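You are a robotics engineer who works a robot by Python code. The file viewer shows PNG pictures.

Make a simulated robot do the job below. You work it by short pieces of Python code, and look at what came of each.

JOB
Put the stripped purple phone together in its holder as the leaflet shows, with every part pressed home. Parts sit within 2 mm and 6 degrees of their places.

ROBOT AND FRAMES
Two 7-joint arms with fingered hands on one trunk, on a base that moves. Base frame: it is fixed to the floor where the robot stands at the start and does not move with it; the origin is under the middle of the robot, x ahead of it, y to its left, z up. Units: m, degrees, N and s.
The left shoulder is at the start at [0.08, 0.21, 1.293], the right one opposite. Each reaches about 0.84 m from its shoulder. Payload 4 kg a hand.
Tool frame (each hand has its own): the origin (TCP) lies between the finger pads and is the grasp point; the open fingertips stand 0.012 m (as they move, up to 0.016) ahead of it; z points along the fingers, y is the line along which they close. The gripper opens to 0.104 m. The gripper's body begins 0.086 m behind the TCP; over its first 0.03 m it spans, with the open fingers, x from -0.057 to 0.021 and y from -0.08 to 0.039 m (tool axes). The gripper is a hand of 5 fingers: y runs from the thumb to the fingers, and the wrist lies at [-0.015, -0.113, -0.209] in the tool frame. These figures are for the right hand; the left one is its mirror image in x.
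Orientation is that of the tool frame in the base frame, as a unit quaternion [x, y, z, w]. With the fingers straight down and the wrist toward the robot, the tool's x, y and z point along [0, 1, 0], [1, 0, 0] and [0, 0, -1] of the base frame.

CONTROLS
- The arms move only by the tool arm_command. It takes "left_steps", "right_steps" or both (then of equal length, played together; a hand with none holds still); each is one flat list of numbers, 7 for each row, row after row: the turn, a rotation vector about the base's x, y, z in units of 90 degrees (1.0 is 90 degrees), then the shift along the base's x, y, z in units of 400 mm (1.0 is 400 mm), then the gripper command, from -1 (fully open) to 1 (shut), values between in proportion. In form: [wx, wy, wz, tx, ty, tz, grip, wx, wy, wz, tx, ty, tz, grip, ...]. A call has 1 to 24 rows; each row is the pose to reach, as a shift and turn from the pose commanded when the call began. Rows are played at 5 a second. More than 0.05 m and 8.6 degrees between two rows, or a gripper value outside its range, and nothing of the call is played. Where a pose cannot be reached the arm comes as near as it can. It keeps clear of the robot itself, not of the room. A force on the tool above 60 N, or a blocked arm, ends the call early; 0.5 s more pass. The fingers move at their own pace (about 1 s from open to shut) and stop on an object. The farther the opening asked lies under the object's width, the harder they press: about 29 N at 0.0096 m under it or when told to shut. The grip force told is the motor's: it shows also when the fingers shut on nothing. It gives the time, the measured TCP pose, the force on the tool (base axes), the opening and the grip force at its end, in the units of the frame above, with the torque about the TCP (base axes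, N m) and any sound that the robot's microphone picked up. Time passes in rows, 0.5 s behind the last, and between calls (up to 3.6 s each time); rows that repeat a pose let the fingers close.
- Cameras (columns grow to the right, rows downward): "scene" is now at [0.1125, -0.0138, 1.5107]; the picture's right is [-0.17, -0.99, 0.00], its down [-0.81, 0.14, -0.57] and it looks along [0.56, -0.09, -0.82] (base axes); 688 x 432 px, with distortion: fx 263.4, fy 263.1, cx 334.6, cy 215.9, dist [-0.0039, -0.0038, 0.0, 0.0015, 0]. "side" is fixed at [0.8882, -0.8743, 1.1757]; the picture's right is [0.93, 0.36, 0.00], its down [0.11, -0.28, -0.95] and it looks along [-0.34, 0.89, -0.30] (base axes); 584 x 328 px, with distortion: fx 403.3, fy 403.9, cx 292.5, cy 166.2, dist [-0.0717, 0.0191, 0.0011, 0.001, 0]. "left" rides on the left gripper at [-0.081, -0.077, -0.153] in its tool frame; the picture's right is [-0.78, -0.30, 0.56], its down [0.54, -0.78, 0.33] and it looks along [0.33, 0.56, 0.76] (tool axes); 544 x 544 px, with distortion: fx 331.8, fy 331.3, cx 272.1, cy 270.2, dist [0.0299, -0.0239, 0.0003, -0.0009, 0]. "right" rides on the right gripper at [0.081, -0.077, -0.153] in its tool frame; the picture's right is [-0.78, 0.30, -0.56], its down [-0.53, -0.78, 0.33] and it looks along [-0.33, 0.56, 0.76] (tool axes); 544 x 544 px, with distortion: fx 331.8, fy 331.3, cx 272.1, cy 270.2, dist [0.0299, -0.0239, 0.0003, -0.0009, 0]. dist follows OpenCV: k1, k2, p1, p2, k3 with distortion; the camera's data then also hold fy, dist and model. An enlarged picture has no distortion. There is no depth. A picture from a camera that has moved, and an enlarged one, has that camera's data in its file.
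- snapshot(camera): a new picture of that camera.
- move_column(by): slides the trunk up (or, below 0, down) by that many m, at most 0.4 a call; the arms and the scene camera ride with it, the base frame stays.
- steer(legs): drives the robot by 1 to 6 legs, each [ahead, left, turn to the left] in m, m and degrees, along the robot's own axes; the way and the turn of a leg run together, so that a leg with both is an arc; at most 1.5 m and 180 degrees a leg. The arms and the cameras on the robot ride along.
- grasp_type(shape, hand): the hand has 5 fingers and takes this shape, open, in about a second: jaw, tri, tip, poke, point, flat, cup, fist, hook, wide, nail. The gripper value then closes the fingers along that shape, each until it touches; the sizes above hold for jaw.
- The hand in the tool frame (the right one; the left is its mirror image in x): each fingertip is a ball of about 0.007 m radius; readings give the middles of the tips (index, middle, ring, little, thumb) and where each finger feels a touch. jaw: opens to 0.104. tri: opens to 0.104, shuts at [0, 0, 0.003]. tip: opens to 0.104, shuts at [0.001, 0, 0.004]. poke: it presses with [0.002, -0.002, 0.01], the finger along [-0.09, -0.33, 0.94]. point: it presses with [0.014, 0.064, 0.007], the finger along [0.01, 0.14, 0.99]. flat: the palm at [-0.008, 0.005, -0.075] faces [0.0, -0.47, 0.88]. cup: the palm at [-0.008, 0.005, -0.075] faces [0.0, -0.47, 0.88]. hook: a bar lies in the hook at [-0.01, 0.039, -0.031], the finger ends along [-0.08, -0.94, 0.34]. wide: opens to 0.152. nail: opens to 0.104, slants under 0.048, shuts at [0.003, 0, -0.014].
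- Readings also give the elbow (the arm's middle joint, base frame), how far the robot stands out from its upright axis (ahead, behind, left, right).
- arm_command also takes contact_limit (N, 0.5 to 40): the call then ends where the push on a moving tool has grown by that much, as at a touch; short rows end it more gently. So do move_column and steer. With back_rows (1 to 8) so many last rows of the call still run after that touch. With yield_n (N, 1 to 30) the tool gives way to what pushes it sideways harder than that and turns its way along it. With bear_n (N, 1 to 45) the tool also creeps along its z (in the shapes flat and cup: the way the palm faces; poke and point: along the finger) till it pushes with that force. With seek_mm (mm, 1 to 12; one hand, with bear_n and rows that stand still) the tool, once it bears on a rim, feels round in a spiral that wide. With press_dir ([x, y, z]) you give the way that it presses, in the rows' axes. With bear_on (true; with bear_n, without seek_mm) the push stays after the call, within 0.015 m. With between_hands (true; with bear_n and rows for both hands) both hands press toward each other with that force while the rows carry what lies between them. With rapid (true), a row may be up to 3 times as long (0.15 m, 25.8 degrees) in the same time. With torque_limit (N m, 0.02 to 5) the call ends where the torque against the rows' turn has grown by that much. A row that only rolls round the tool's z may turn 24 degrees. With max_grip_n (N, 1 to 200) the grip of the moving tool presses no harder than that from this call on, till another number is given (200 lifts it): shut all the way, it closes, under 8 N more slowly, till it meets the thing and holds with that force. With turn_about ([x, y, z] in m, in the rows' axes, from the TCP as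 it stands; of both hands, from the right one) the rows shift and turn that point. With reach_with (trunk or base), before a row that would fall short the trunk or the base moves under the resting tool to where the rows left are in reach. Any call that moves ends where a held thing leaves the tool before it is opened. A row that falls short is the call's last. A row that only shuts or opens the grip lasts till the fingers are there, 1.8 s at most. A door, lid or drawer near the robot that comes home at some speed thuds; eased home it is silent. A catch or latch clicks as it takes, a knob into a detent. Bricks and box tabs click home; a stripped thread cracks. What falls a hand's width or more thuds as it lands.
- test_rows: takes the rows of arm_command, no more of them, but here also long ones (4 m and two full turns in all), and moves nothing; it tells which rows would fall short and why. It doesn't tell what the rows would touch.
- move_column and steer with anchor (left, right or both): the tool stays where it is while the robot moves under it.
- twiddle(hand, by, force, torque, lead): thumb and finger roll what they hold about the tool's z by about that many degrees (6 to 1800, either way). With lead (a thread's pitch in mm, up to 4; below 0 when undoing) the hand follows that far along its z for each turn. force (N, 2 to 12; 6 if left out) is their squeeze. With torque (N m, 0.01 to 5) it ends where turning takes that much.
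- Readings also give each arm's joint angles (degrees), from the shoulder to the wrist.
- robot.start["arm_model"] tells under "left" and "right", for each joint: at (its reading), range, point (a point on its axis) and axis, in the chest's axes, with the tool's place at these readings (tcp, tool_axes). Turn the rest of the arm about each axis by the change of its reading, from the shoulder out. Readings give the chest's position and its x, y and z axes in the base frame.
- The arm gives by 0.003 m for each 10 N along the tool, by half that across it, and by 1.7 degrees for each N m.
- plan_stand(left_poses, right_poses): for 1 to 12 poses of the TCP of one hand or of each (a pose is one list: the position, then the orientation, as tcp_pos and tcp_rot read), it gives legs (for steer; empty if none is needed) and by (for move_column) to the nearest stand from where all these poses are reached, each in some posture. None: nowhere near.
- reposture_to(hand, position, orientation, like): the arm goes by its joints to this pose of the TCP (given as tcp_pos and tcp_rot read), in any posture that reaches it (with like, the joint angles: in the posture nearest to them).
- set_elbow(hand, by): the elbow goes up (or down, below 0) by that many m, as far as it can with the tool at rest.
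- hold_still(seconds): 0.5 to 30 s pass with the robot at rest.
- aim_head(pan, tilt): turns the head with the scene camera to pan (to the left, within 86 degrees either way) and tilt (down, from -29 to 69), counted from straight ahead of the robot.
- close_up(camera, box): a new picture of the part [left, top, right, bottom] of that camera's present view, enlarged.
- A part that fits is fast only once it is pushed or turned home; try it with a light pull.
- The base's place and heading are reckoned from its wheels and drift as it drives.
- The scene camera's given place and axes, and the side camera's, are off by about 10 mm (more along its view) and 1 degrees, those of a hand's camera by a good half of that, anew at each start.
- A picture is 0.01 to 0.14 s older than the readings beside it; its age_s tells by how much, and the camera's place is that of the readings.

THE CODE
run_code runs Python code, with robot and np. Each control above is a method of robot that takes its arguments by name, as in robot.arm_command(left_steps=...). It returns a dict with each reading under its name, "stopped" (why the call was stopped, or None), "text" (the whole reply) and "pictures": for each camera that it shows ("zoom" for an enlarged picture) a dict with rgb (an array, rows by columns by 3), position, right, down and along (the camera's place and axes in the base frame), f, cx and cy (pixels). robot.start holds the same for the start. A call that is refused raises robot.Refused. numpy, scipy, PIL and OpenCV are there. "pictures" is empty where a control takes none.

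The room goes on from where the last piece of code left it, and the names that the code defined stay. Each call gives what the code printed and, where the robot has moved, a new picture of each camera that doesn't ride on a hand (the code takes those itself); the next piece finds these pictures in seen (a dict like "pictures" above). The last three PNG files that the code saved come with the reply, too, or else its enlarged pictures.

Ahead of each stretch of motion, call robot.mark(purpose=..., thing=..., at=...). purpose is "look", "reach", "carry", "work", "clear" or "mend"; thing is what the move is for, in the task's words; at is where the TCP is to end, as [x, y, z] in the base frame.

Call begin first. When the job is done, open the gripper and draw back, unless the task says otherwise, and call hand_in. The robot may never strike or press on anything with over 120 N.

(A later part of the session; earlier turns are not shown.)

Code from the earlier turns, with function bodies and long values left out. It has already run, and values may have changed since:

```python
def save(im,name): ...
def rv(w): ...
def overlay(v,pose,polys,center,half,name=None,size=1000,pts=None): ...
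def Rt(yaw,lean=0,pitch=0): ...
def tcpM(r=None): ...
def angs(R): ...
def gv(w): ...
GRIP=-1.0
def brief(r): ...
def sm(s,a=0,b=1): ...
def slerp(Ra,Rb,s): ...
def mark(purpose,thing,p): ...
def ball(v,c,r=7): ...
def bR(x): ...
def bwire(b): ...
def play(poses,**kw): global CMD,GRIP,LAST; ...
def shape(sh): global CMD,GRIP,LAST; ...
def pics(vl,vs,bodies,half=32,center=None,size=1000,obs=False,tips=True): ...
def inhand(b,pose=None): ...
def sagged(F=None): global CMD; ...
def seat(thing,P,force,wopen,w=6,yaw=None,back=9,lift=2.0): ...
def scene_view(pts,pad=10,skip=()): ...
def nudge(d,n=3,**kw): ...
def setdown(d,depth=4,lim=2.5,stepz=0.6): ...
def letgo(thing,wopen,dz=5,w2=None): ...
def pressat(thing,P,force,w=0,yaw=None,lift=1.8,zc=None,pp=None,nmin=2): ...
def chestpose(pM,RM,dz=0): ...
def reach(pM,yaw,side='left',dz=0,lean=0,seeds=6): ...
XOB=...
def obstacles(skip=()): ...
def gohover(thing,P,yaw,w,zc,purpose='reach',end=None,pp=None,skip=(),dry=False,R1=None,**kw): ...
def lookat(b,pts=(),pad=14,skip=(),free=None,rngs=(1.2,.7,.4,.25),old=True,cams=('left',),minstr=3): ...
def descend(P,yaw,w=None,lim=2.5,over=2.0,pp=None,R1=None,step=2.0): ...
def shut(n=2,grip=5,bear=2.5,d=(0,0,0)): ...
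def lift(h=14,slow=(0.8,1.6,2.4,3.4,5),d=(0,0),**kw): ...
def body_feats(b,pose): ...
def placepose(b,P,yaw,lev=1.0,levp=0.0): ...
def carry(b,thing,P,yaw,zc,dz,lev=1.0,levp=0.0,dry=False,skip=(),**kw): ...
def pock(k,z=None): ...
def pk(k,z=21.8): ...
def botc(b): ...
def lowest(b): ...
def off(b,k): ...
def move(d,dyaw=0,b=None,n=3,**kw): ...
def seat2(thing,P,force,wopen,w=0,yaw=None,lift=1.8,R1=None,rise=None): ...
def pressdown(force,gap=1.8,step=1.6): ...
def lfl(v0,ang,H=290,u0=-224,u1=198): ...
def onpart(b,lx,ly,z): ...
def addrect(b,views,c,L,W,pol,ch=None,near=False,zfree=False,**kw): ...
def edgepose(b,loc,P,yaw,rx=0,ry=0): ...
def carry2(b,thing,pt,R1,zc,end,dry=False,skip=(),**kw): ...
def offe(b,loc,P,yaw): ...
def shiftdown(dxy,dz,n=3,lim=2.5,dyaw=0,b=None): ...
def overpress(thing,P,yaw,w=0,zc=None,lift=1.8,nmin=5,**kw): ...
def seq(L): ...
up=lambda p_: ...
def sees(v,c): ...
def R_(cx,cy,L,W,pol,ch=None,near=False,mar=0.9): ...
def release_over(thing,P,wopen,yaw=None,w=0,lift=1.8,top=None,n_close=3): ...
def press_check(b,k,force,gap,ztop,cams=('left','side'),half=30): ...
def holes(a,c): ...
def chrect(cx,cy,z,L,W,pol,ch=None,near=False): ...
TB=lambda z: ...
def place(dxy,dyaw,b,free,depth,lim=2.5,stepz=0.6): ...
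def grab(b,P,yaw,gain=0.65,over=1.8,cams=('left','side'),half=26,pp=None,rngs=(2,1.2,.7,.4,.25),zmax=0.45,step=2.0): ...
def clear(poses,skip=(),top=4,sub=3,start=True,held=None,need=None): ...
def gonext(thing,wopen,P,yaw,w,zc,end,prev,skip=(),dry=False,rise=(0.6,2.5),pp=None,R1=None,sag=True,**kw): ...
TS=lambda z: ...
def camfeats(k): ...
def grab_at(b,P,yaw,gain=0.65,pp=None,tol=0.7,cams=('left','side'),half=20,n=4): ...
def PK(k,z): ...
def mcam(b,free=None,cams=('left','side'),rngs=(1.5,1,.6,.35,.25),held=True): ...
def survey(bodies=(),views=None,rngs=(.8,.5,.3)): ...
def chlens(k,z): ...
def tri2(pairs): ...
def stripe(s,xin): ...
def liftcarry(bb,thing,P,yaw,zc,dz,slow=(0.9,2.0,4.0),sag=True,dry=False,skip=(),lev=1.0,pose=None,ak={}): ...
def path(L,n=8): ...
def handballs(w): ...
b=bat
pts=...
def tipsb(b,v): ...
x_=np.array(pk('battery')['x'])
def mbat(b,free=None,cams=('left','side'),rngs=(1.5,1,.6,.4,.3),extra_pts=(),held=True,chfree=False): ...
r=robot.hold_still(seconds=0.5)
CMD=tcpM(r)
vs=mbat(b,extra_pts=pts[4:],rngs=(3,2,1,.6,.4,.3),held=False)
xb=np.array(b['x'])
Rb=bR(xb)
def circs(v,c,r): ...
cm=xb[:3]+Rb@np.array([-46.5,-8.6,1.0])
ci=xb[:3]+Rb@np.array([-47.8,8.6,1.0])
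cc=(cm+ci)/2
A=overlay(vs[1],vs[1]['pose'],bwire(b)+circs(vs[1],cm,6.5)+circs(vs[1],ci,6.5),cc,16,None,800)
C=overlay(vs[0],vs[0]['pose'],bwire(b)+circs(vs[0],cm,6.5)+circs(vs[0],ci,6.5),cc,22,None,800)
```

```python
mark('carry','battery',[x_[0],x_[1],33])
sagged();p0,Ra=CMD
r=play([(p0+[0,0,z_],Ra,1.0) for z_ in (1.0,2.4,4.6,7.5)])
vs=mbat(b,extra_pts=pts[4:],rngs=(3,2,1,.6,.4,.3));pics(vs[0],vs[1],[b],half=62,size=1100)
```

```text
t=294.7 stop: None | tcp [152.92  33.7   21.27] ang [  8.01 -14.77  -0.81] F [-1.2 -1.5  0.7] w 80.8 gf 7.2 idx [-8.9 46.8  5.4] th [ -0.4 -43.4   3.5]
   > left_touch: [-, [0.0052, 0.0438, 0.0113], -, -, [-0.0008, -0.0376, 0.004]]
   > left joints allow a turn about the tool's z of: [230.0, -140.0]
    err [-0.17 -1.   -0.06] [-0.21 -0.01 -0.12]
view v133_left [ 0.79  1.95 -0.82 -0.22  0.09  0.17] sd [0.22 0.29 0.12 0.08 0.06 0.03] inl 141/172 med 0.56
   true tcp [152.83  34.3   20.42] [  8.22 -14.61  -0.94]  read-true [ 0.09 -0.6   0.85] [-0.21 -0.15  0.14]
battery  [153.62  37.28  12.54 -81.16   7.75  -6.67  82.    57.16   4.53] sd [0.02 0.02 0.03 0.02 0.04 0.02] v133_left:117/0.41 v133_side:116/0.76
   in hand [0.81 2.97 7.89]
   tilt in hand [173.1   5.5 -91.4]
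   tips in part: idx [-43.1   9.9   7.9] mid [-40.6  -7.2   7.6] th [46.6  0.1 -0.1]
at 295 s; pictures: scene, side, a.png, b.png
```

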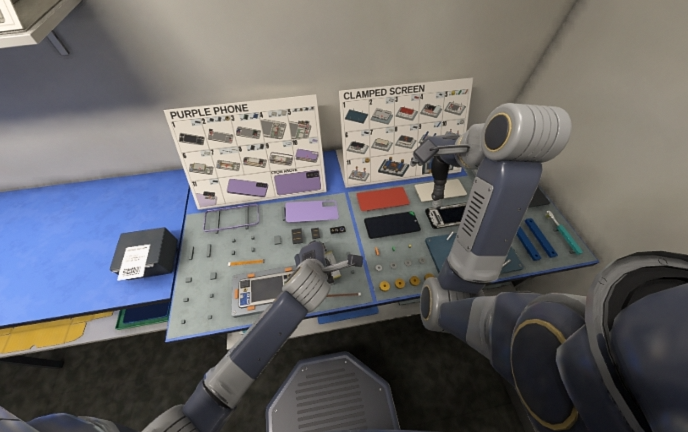

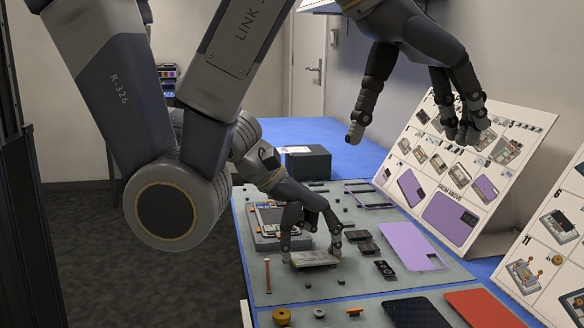

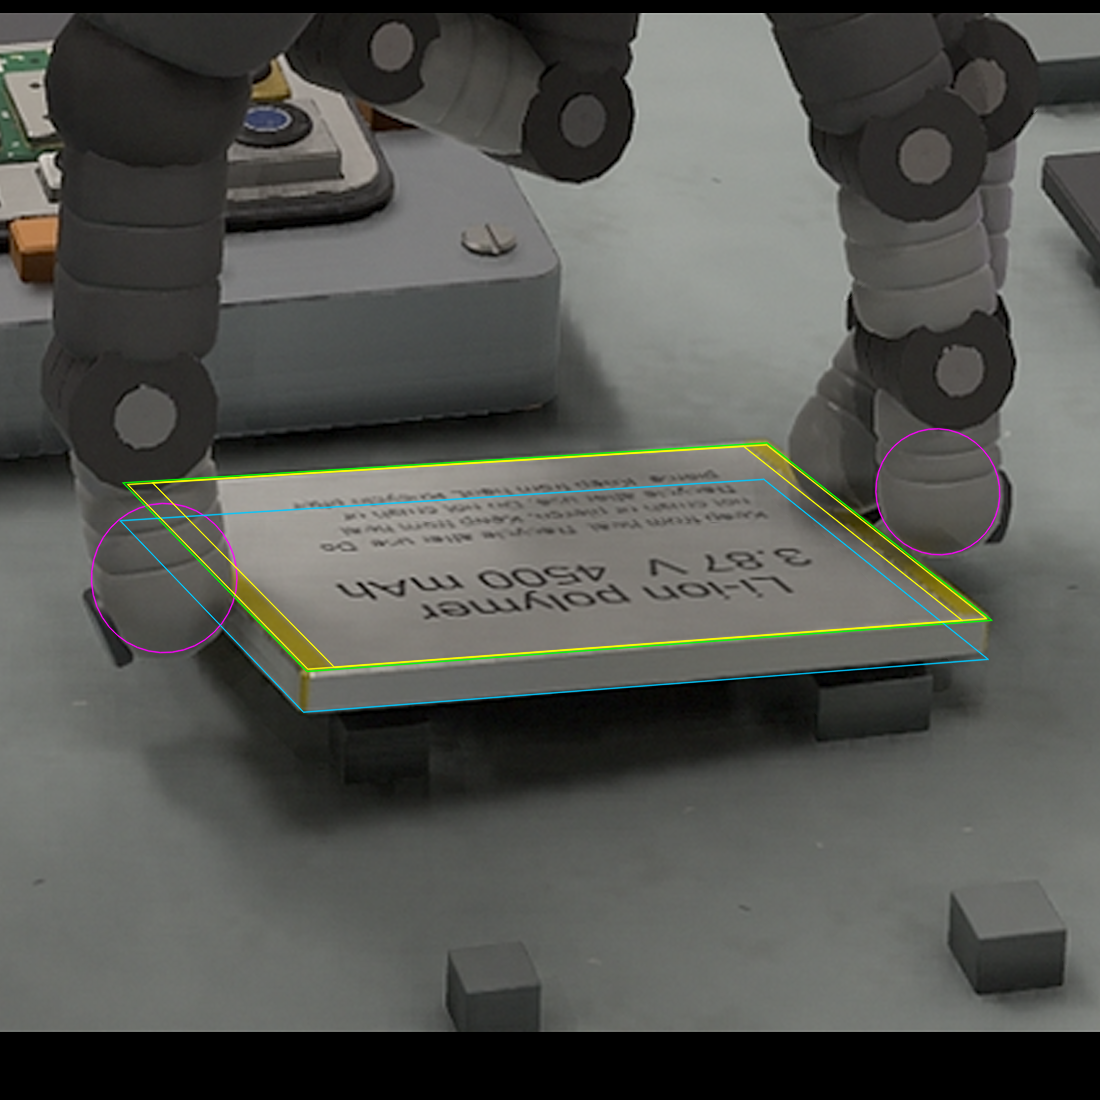

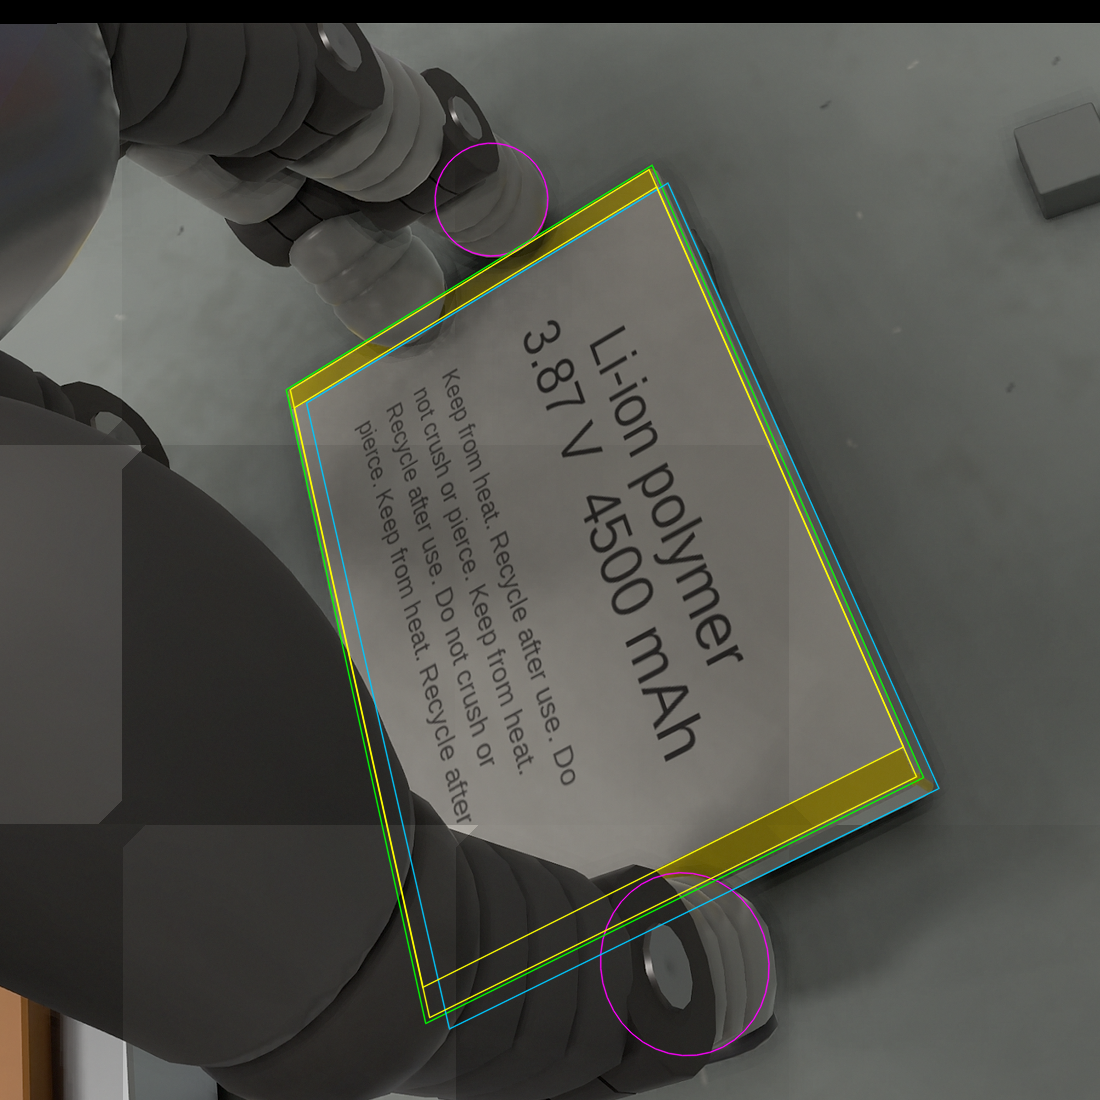

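```python
t=vs[0]['tips'];xb=np.array(b['x']);Rb=bR(xb)
cc=xb[:3]+Rb@np.array([-42,-4,1.0])
A=overlay(vs[1],vs[1]['pose'],bwire(b),cc,12,None,800)
C=overlay(vs[0],vs[0]['pose'],bwire(b),cc,16,None,800)
vsc=scene_view([onpart(b,a,c,0) for a in(-55,55) for c in(-31,31)],8,skip=['battery'])
save(np.hstack([A,C]),'a.png');overlay(vsc,vsc['pose'],bwire(b),xb[:3],60,'b.png',900);
```

```text
view v134_scene [-0.44 -1.73 -0.21  0.01  0.05 -0.09] sd [0.57 0.44 0.44 0.04 0.04 0.02] inl 298/319 med 0.11
at 295 s; pictures: a.png, b.png
```

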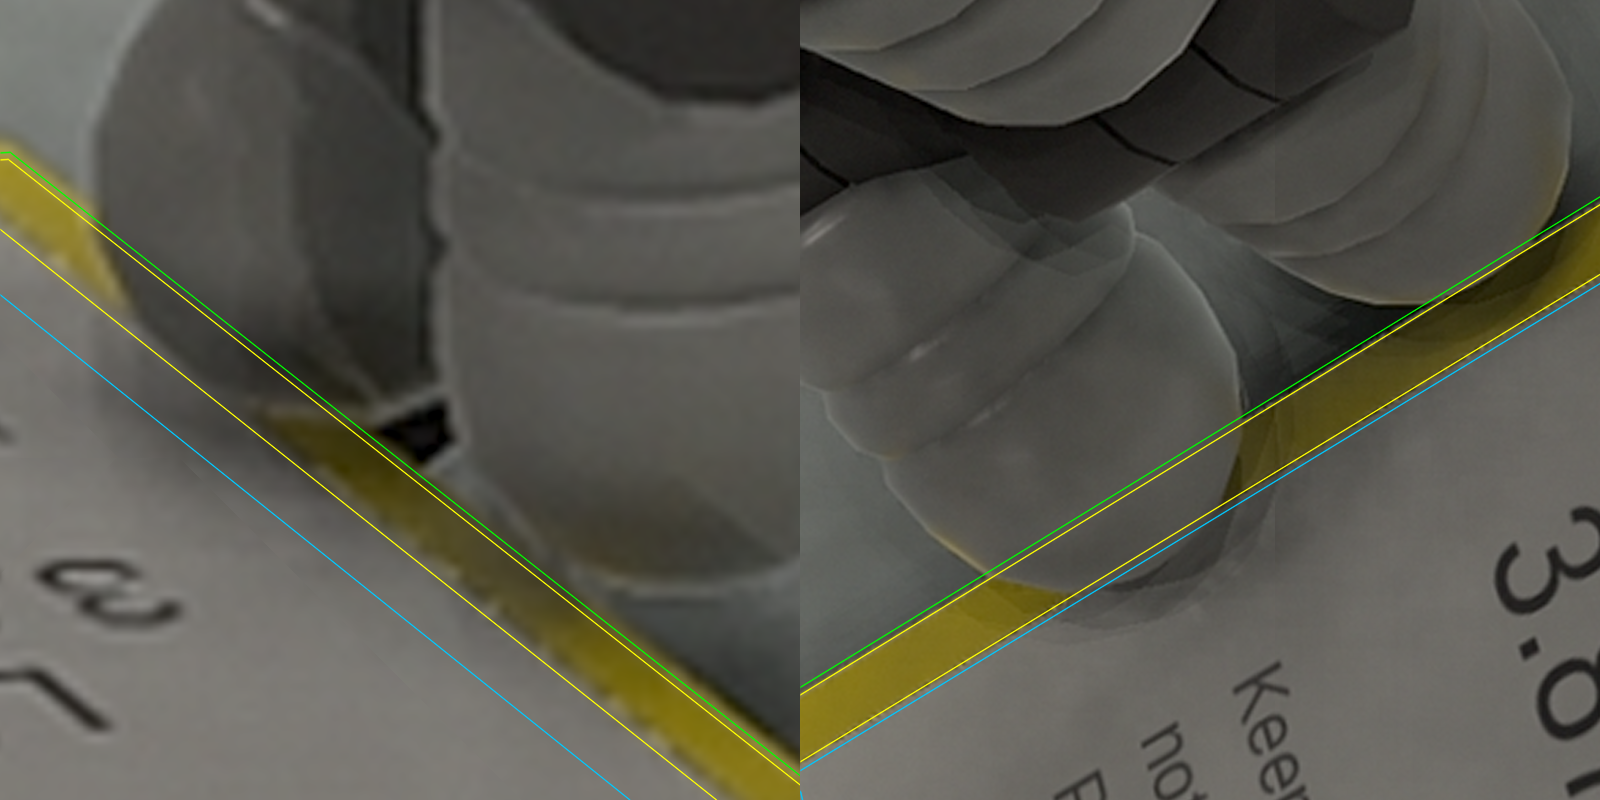

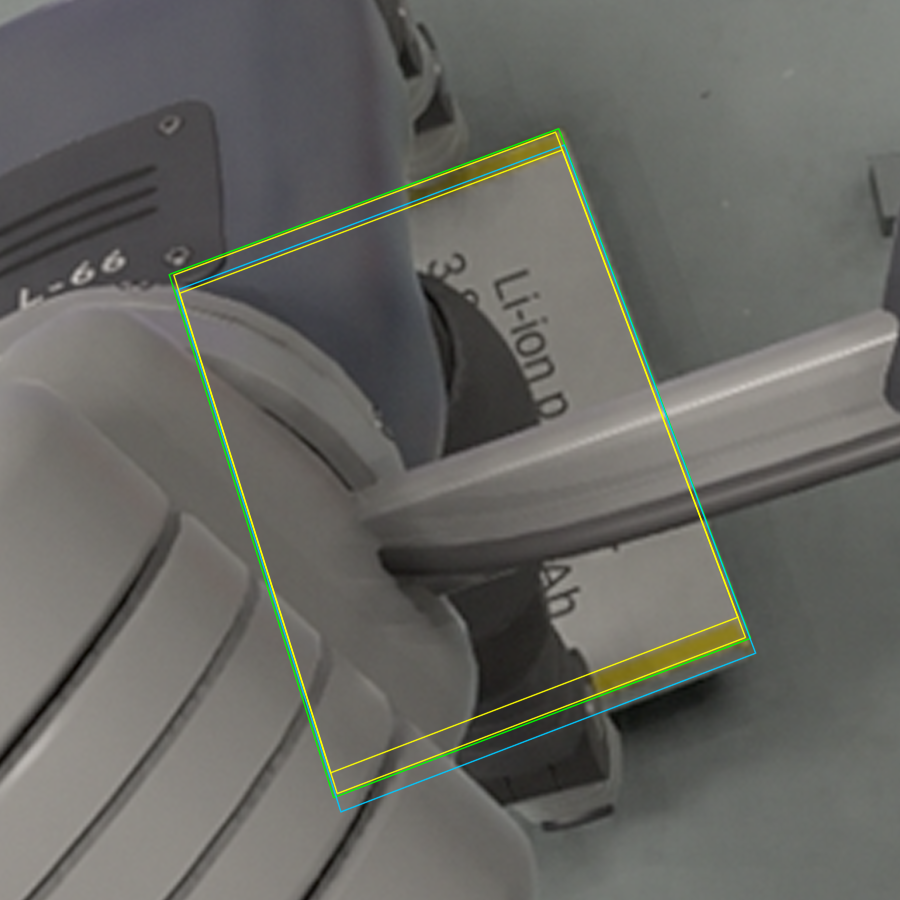

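```python
p0,Ra=CMD;xb=np.array([154.2,36.3,9.5,-81.8,8.6,-1.3,82,57.2,4.55]);Rb=bR(xb);Rp=Rb@Rt(90,0,0.3)
PH=xb[:3]+Rb@np.array([0,0,18.]);mark('mend','battery',PH)
p1=p0-[0,0,4.8]
ps_=[(p0-[0,0,2.4],Ra,1.0),(p1,Ra,1.0),(p1,Ra,-1.0),(p1+(PH-p1)*[.1,.1,.35],slerp(Ra,Rp,.25),-1.0),(p1+(PH-p1)*[.6,.6,.8],slerp(Ra,Rp,.7),-1.0),(PH,Rp,-1.0)]
r=play(ps_)
b['x'][:6]=xb[:6]
shape('nail');HSHAPE='nail'
vs=mbat(b,extra_pts=pts[4:],rngs=(3,2,1,.6,.4,.3),held=False);pics(vs[0],vs[1],[b],half=66,size=1000)
print('tcp in part',np.round((CMD[0]-b['x'][:3])@bR(np.array(b['x'])),2))
```

```text
t=297.3 stop: None | tcp [152.03  35.25  27.27] ang [ 7.97 -8.85 -0.55] F [-0.2  0.   0.4] w 103.1 gf 0.0 idx [-8.3 58.3  3.3] th [ -1.3 -58.7   2.5]
   > left joints allow a turn about the tool's z of: [230.0, -130.0]
    err [ 0.55 -1.07 -0.02] [ 0.48 -0.18 -0.16]
t=298.2 stop: None | tcp [152.    35.03  27.07] ang [ 7.97 -8.85 -0.55] F [-0.3 -0.1  0.1] w 100.1 gf 0.1 idx [-1.2 53.4  4.1] th [ -1.3 -58.7   2.5]
view v135_left [ 1.15  1.96  0.13 -0.19  0.19  0.26] sd [0.19 0.29 0.12 0.08 0.05 0.03] inl 160/193 med 0.49
   true tcp [152.3   36.49  27.75] [ 8.25 -8.67 -0.72]  read-true [-0.3  -1.46 -0.68] [-0.27 -0.18  0.17]
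battery  [153.93  37.07   9.53 -81.56   8.24  -1.74  82.    57.16   4.53] sd [0.01 0.01 0.03 0.02 0.04 0.02] v135_left:160/0.32 v135_side:194/0.47
   tips in part: idx [-52.6   2.3  15.1] mid [ 4.5 -8.9 59.9] th [59.5  2.1 14.8]
tcp in part [ 0.88  0.93 18.26]
at 298 s; pictures: scene, side, a.png, b.png
```

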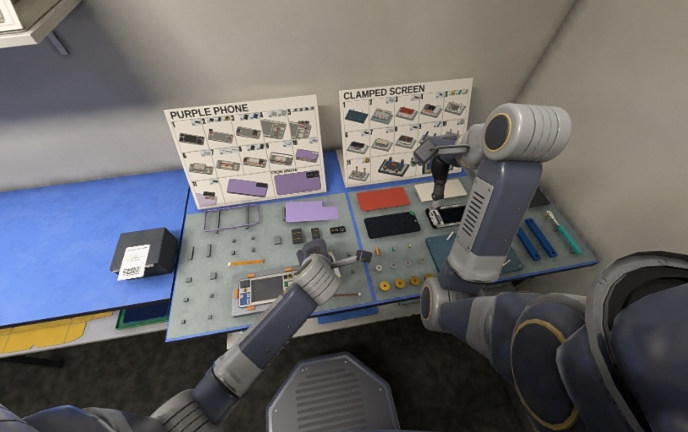

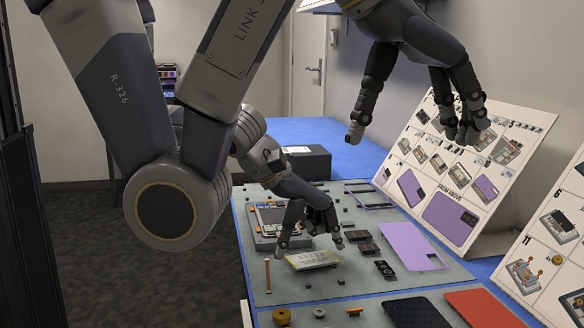

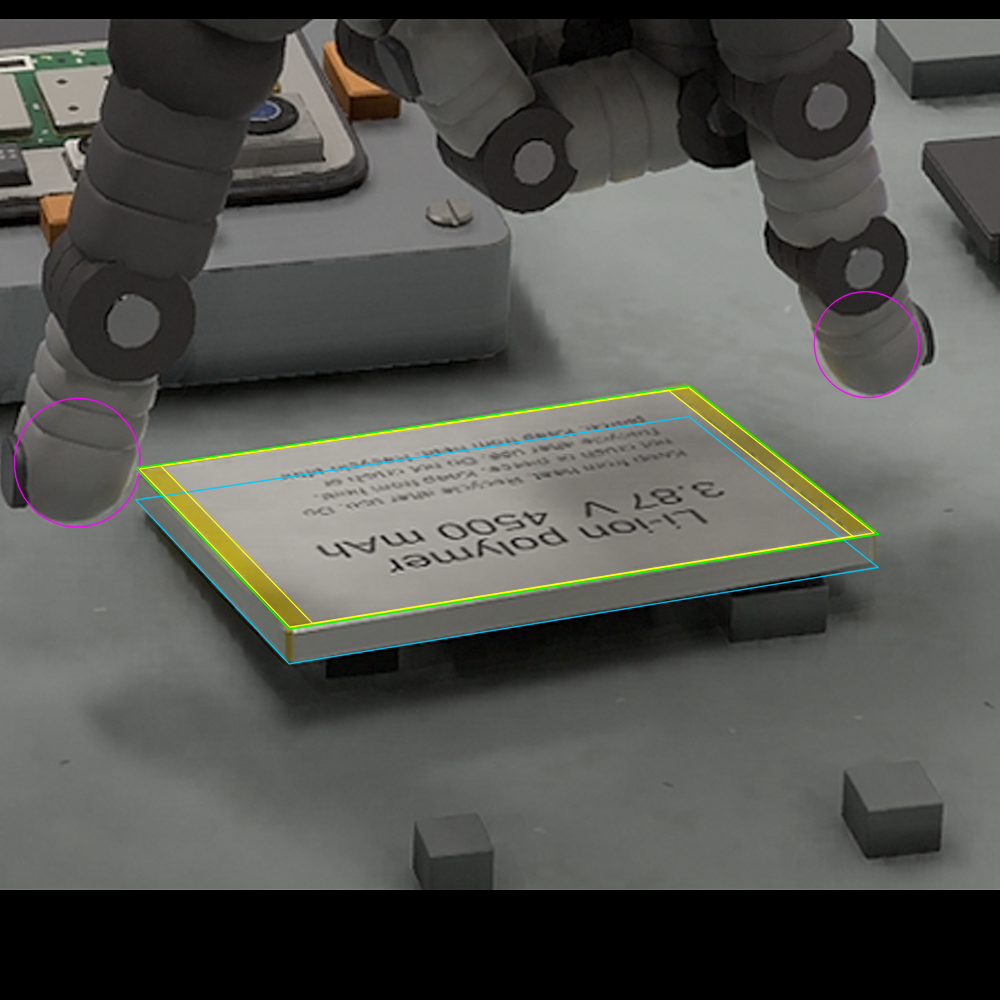

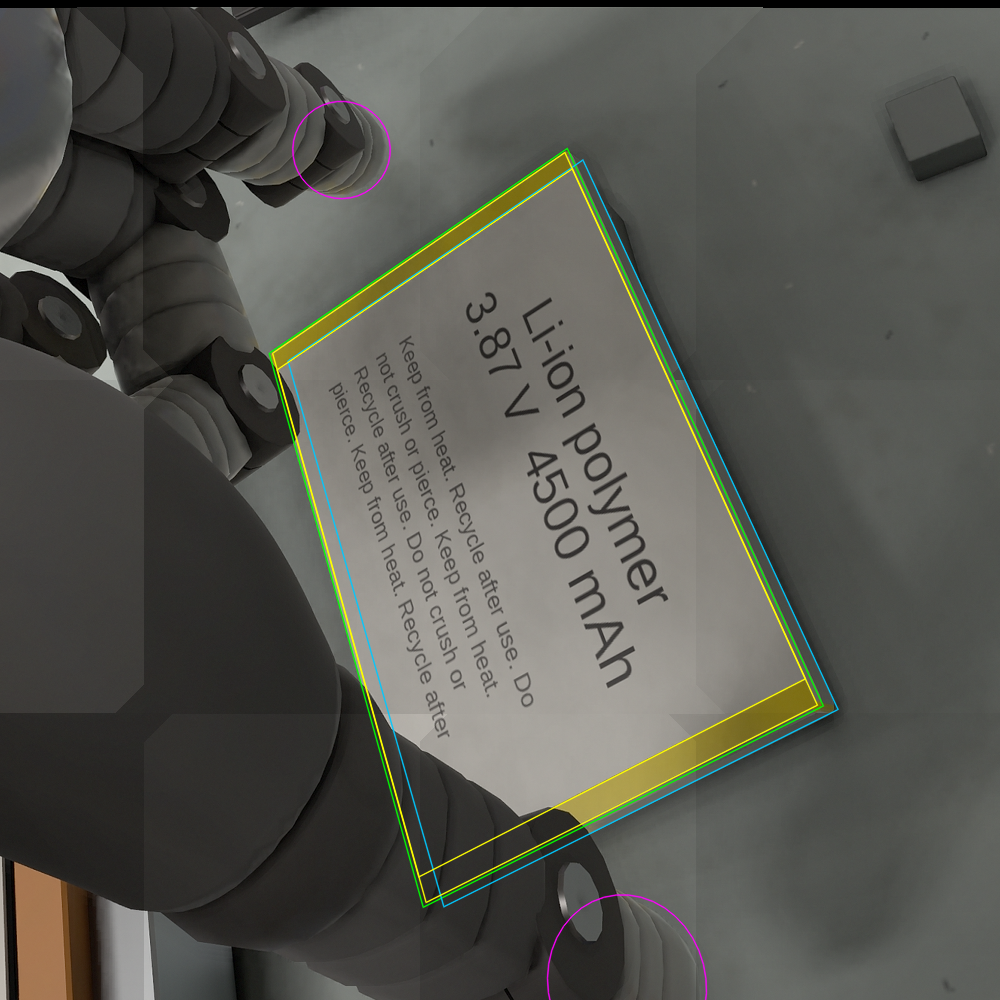

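```python
xb=np.array(b['x']);Rb=bR(xb);PB=xb[:3]+Rb@np.array([1.2,-0.5,3.7]);p0,Ra=CMD;d=PB-p0;print(np.round(d,2))
mark('mend','battery',PB)
n=5;ps_=[(p0+np.r_[d[:2]*min(1,i/3),d[2]*sm(i/n)],Ra,gv(104-4*min(1,i/3))) for i in range(1,n+1)]
r=play(ps_,contact_limit=2.5)
vs=mbat(b,extra_pts=pts[4:],rngs=(2,1,.6,.4,.3),held=False)
q=(CMD[0]-b['x'][:3])@bR(np.array(b['x']));print('tcp in part',np.round(q,2))
p0,Ra=CMD;dz=float(np.clip(3.7-q[2],-2,0.6))
if abs(q[1]+0.5)<1.6 and q[2]<5.7:
    dz=dz if abs(dz)>0.3 else 0
    r=play([(p0+[0,0,dz],Ra,GRIP)]*(1 if dz else 0)+[(p0+[0,0,dz],Ra,1.0)]*3,max_grip_n=10)
    vs=mbat(b,extra_pts=pts[4:],rngs=(2,1,.6,.4,.3),held=False);inhand(b)
    print('tcp in part',np.round((CMD[0]-b['x'][:3])@bR(np.array(b['x'])),2))
pics(vs[0],vs[1],[b],half=62,size=1200)
```

```text
[  0.77  -0.65 -14.6 ]
t=299.5 stop: None | tcp [151.35  36.57  12.47] ang [ 7.97 -8.85 -0.55] F [0.8 0.2 0.2] w 93.6 gf 0.2 idx [-0.8 54.9  3.5] th [ -1.2 -57.5   2.5]
   > left joints allow a turn about the tool's z of: [230.0, -130.0]
    err [-1.72  0.73 -0.68] [ 0.19 -0.15 -0.25]
view v136_left [ 1.21  1.74  0.3  -0.27  0.05  0.22] sd [0.19 0.25 0.11 0.07 0.05 0.03] inl 148/179 med 0.48
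   true tcp [152.62  37.01  12.83] [ 8.27 -8.76 -0.83]  read-true [-1.28 -0.44 -0.36] [-0.29 -0.09  0.28]
battery  [153.91  37.09   9.43 -81.61   8.37  -1.8   82.    57.16   4.53] sd [0.01 0.01 0.03 0.02 0.04 0.02] v136_left:152/0.18 v136_side:135/0.70
   tips in part: idx [-54.9   0.2   1. ] mid [  4.8 -10.1  50.6] th [57.5  0.3  0.1]
tcp in part [ 0.   -0.78  3.55]
t=301.9 stop: None | tcp [151.32  36.71  12.57] ang [ 8.08 -8.85 -0.55] F [-0.8  0.6  0.3] w 82.1 gf 10.0 idx [ 0.  48.4  4. ] th [  0.  -44.3   2.3]
   > left_mean force: [-0.13, -0.02, -0.03]
   > left_touch: [[-0.0014, 0.0431, 0.0033], -, -, -, [0.0003, -0.0383, 0.0029]]
   > left joints allow a turn about the tool's z of: [230.0, -130.0]
    err [-1.3  -0.31 -0.26] [ 0.28 -0.05 -0.15]
view v137_left [ 1.2   1.7   0.19 -0.28  0.06  0.2 ] sd [0.19 0.25 0.11 0.07 0.05 0.03] inl 151/177 med 0.47
   true tcp [152.58  37.    12.8 ] [ 8.3  -8.74 -0.82]  read-true [-1.26 -0.3  -0.23] [-0.22 -0.11  0.26]
battery  [153.75  39.65   9.49 -81.96   8.45  -1.96  82.    57.16   4.53] sd [0.01 0.02 0.03 0.02 0.04 0.03] v137_left:128/0.19 v137_side:85/0.96
   tips in part: idx [-45.9  -1.2   0.4] mid [  7.8 -10.4  59.4] th [46.8 -0.8  0.2]
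   in hand [-1.02  2.5   3.47]
tcp in part [ 2.58 -1.02  3.41]
at 302 s; pictures: scene, side, a.png, b.png
```

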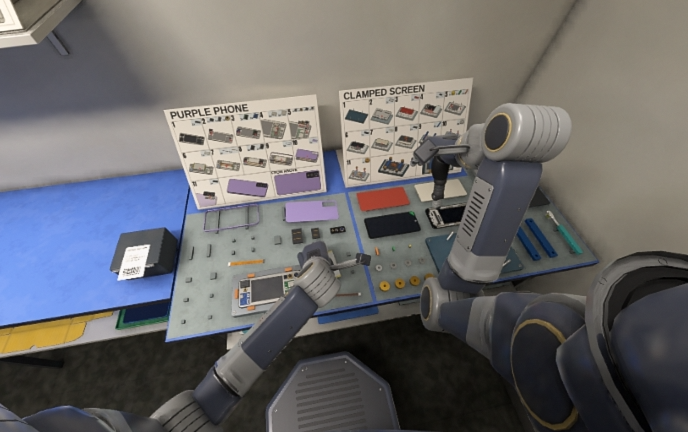

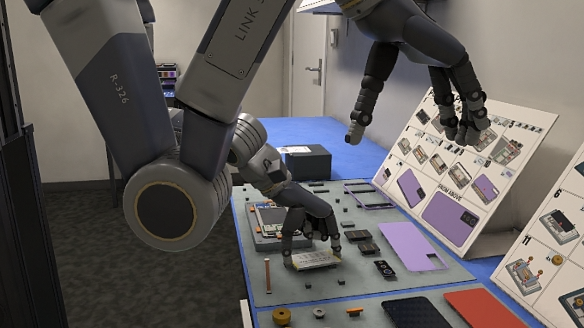

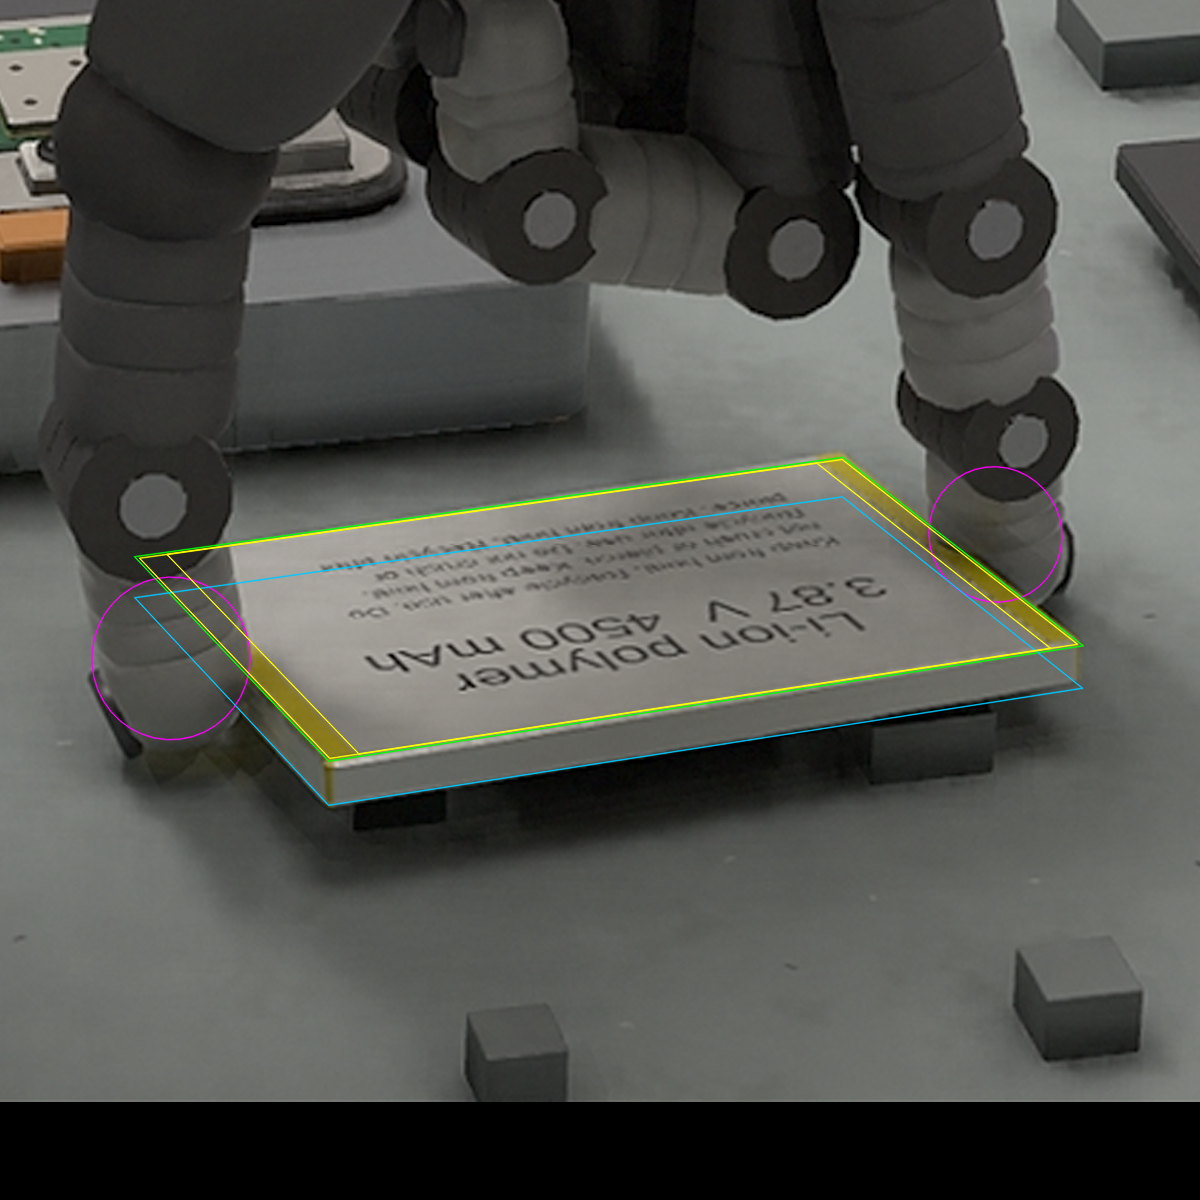

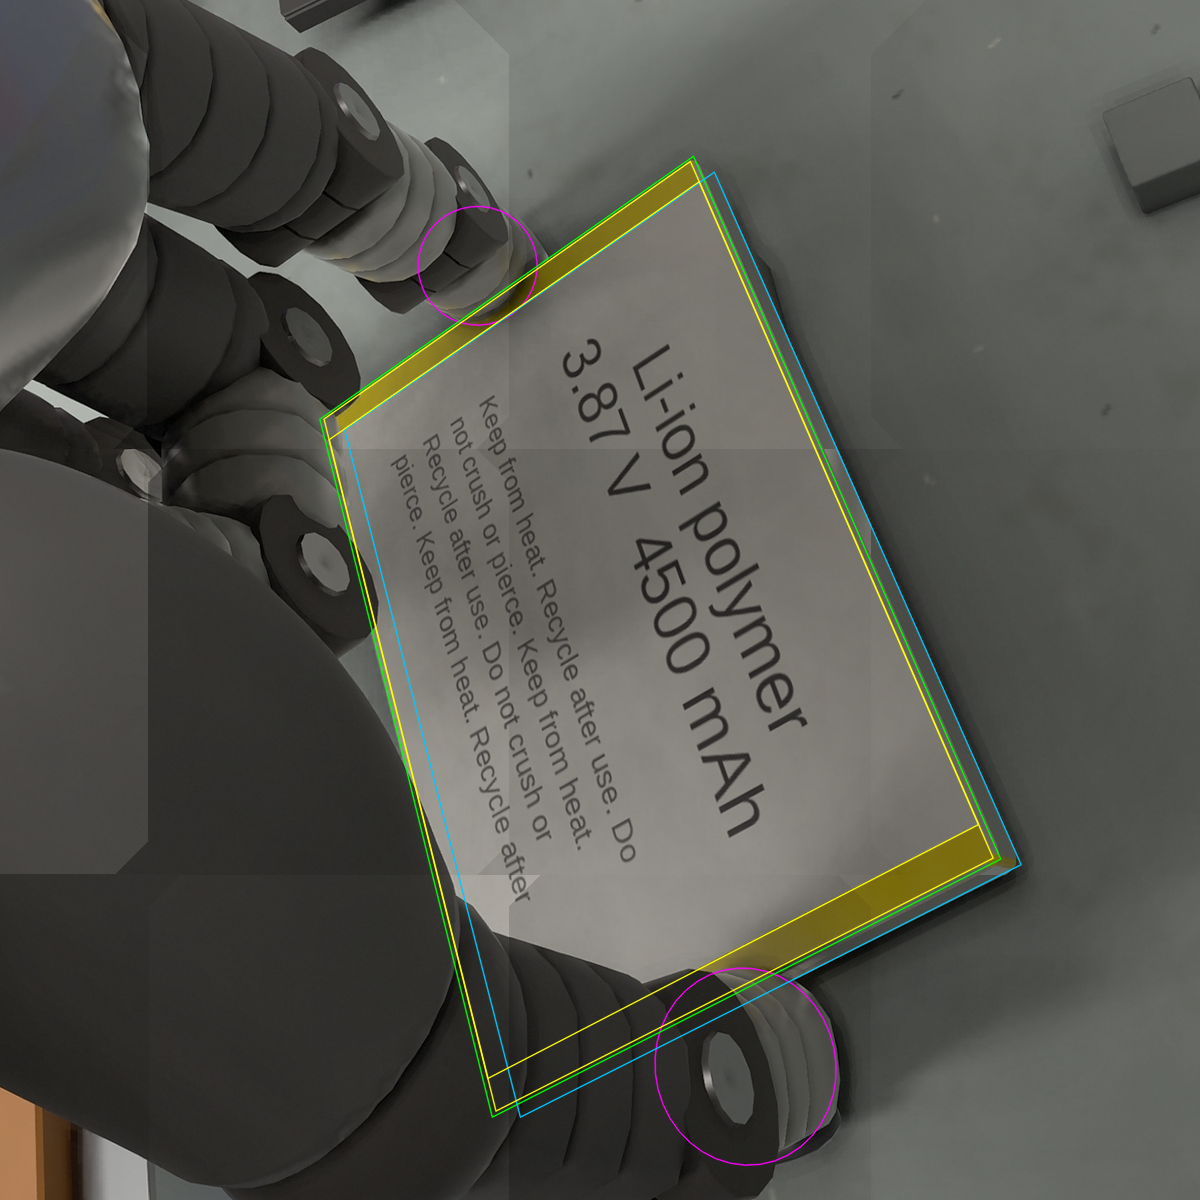

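```python
mark('carry','battery',[x_[0],x_[1],33])
p0,Ra=CMD
r=play([(p0+[0,0,z_],Ra,1.0) for z_ in (1.0,2.6,5.2,9)])
vs=mbat(b,extra_pts=pts[4:],rngs=(3,2,1,.6,.4,.3));pics(vs[0],vs[1],[b],half=62,size=1000)
```

```text
t=303.1 stop: None | tcp [151.81  34.92  20.67] ang [ 8.08 -8.85 -0.55] F [ 0.1 -0.4  0. ] w 81.7 gf 10.0 idx [-0.8 47.5  5.3] th [  0.  -44.3   2.3]
   > left_touch: [[-0.0004, 0.0431, 0.0038], -, -, -, [-0.0004, -0.0393, 0.0027]]
   > left joints allow a turn about the tool's z of: [230.0, -130.0]
    err [-0.77 -2.08 -1.13] [ 0.27 -0.07 -0.18]
view v138_left [ 0.71  1.37 -0.26 -0.21  0.1   0.13] sd [0.2  0.29 0.12 0.08 0.05 0.03] inl 145/168 med 0.46
   true tcp [152.2   35.65  20.66] [ 8.26 -8.73 -0.79]  read-true [-0.39 -0.72  0.01] [-0.18 -0.12  0.23]
battery  [153.47  38.25  17.25 -81.93   8.16  -2.07  82.    57.16   4.53] sd [0.01 0.02 0.03 0.02 0.04 0.03] v138_left:136/0.35 v138_side:133/0.63
   in hand [-1.1   2.44  3.58]
   tilt in hand [179.4   1.3 -89.8]
   tips in part: idx [-45.1  -0.4  -0.7] mid [  6.3 -10.5  61.8] th [46.8 -1.   0.2]
at 303 s; pictures: scene, side, a.png, b.png
```

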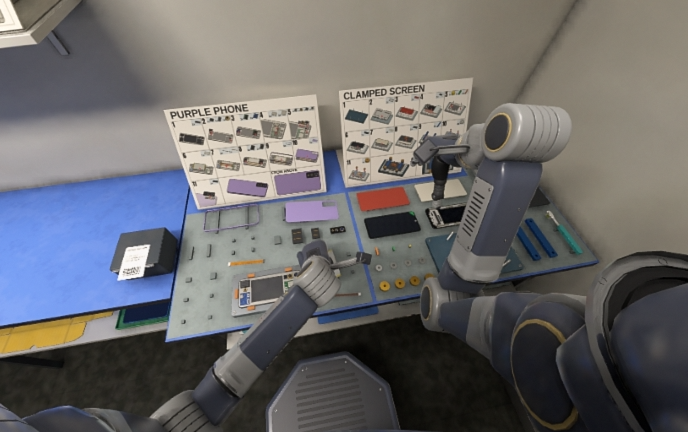

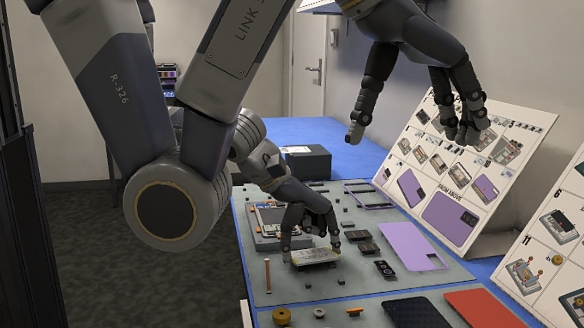

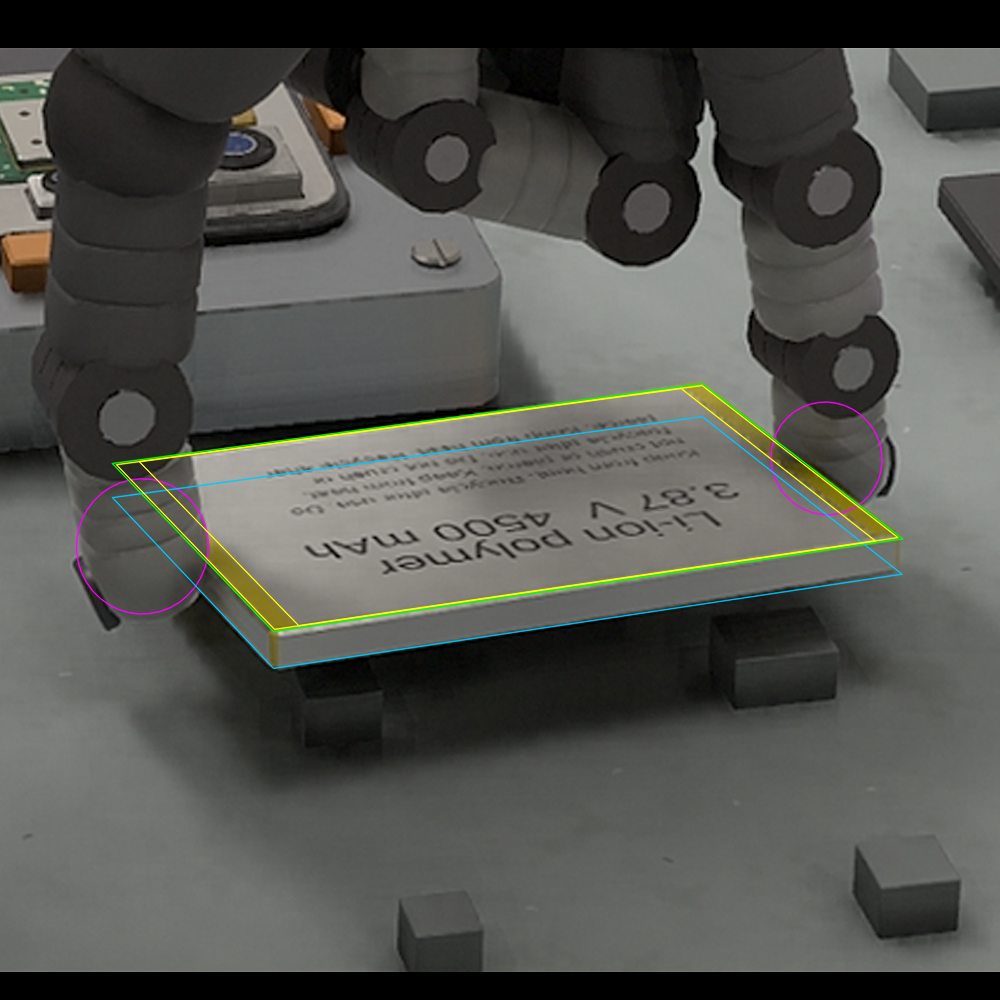

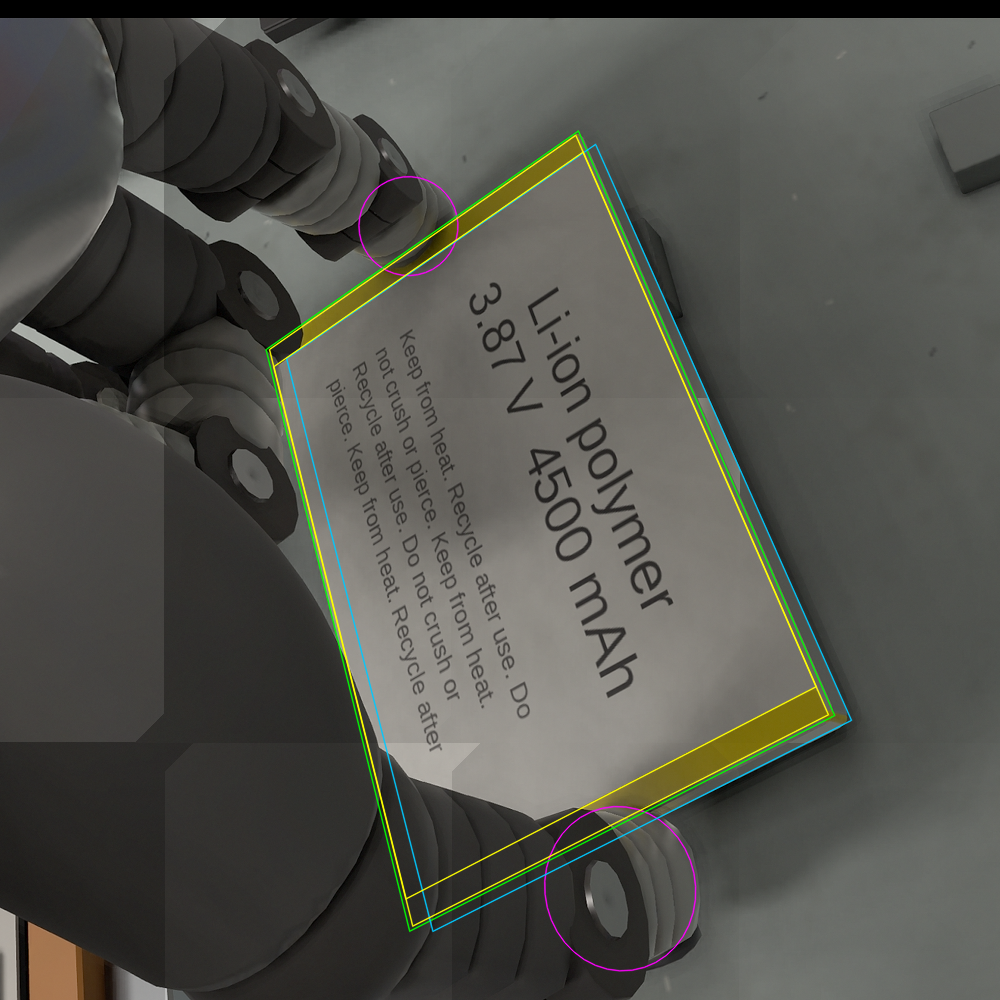

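```python
HB=4.7
def batpose(b,tilt,dz,dv=0.4,du=0.0):
    """hand pose: the battery tilted about its long axis, its low bottom edge dv from the pocket wall, dz over the floor"""
    x_=np.array(pk('battery')['x']);s=-1 if tilt>0 else 1
    Rw=rv([0,0,x_[3]])@rv([tilt,0,0]);edge=np.array([x_[0],x_[1],20.6+dz])+rv([0,0,x_[3]])@np.array([du,s*(29.35-dv),0])
    c=edge-Rw@np.array([0,s*29.0,-HB]);R_=Rw@b['hold'][1].T
    return c-R_@b['hold'][0],R_
b['pts']=np.array([[a,c,-HB] for a in np.linspace(-41,41,15) for c in np.linspace(-29,29,9)])
XOB.pop('battery',None);XOB['restB1']=(178,13,0,14,14,0,7.5);XOB['restB2']=(178,66,0,14,14,0,7.5)
for tl in (18,-18):
    pt,R1=batpose(b,tl,5);print(tl,np.round(pt,1),np.round(angs(R1),1))
    try: ps_=liftcarry(b,'battery',None,None,58,0,slow=(),sag=False,dry=True,pose=(pt,R1),ak=dict(a=.15,b=.92,up=.28,dn=.68))
    except Exception as e: print(e)
    print(reach(pt,90,lean=angs(R1)[1]))
```

```text
18 [-5.7 -5.4 42. ] [ 90.1 -18.6   1.3]
  to [-5.68 -5.35 42.03] [ 90.1 -18.6   1.3]
  clear: chassis 3.8(part@18.0), subP 4.6(part@18.0), mainP 4.7(part@18.0), plate 7.7(part@18.0), s3 10.2(part@18.0), restB2 10.3(part@0.0)  n=19
every row is in reach
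left fingertips at the last pose, as now bent (base frame): [[0.553, -0.123, 0.842], [0.557, -0.183, 0.898], [0.544, -0.194, 0.899], [0.533, -0.202, 0.9], [0.603, -0.2, 0.841]]
(array([ 64., -35., -77.,  92., -76., -81., 117.]), np.float64(0.0), 31)
-18 [-5.7  2.5 42.7] [90.1 17.4  1.4]
  to [-5.67  2.46 42.72] [90.1 17.4  1.4]
  clear: cam3P 3.2(part@19.0), chassis 3.8(part@19.0), speakerP 4.3(part@19.0), cam3L 4.7(part@19.0), plate 7.7(part@19.0), mainP 9.1(part@19.0)  n=20
every row is in reach
left fingertips at the last pose, as now bent (base frame): [[0.557, -0.119, 0.842], [0.594, -0.158, 0.905], [0.584, -0.167, 0.916], [0.576, -0.174, 0.924], [0.607, -0.197, 0.842]]
(array([ -73.,   38.,   70.,   71.,  -70., -107.,   90.]), np.float64(0.0), 8)
at 303 s; pictures: scene, side
```

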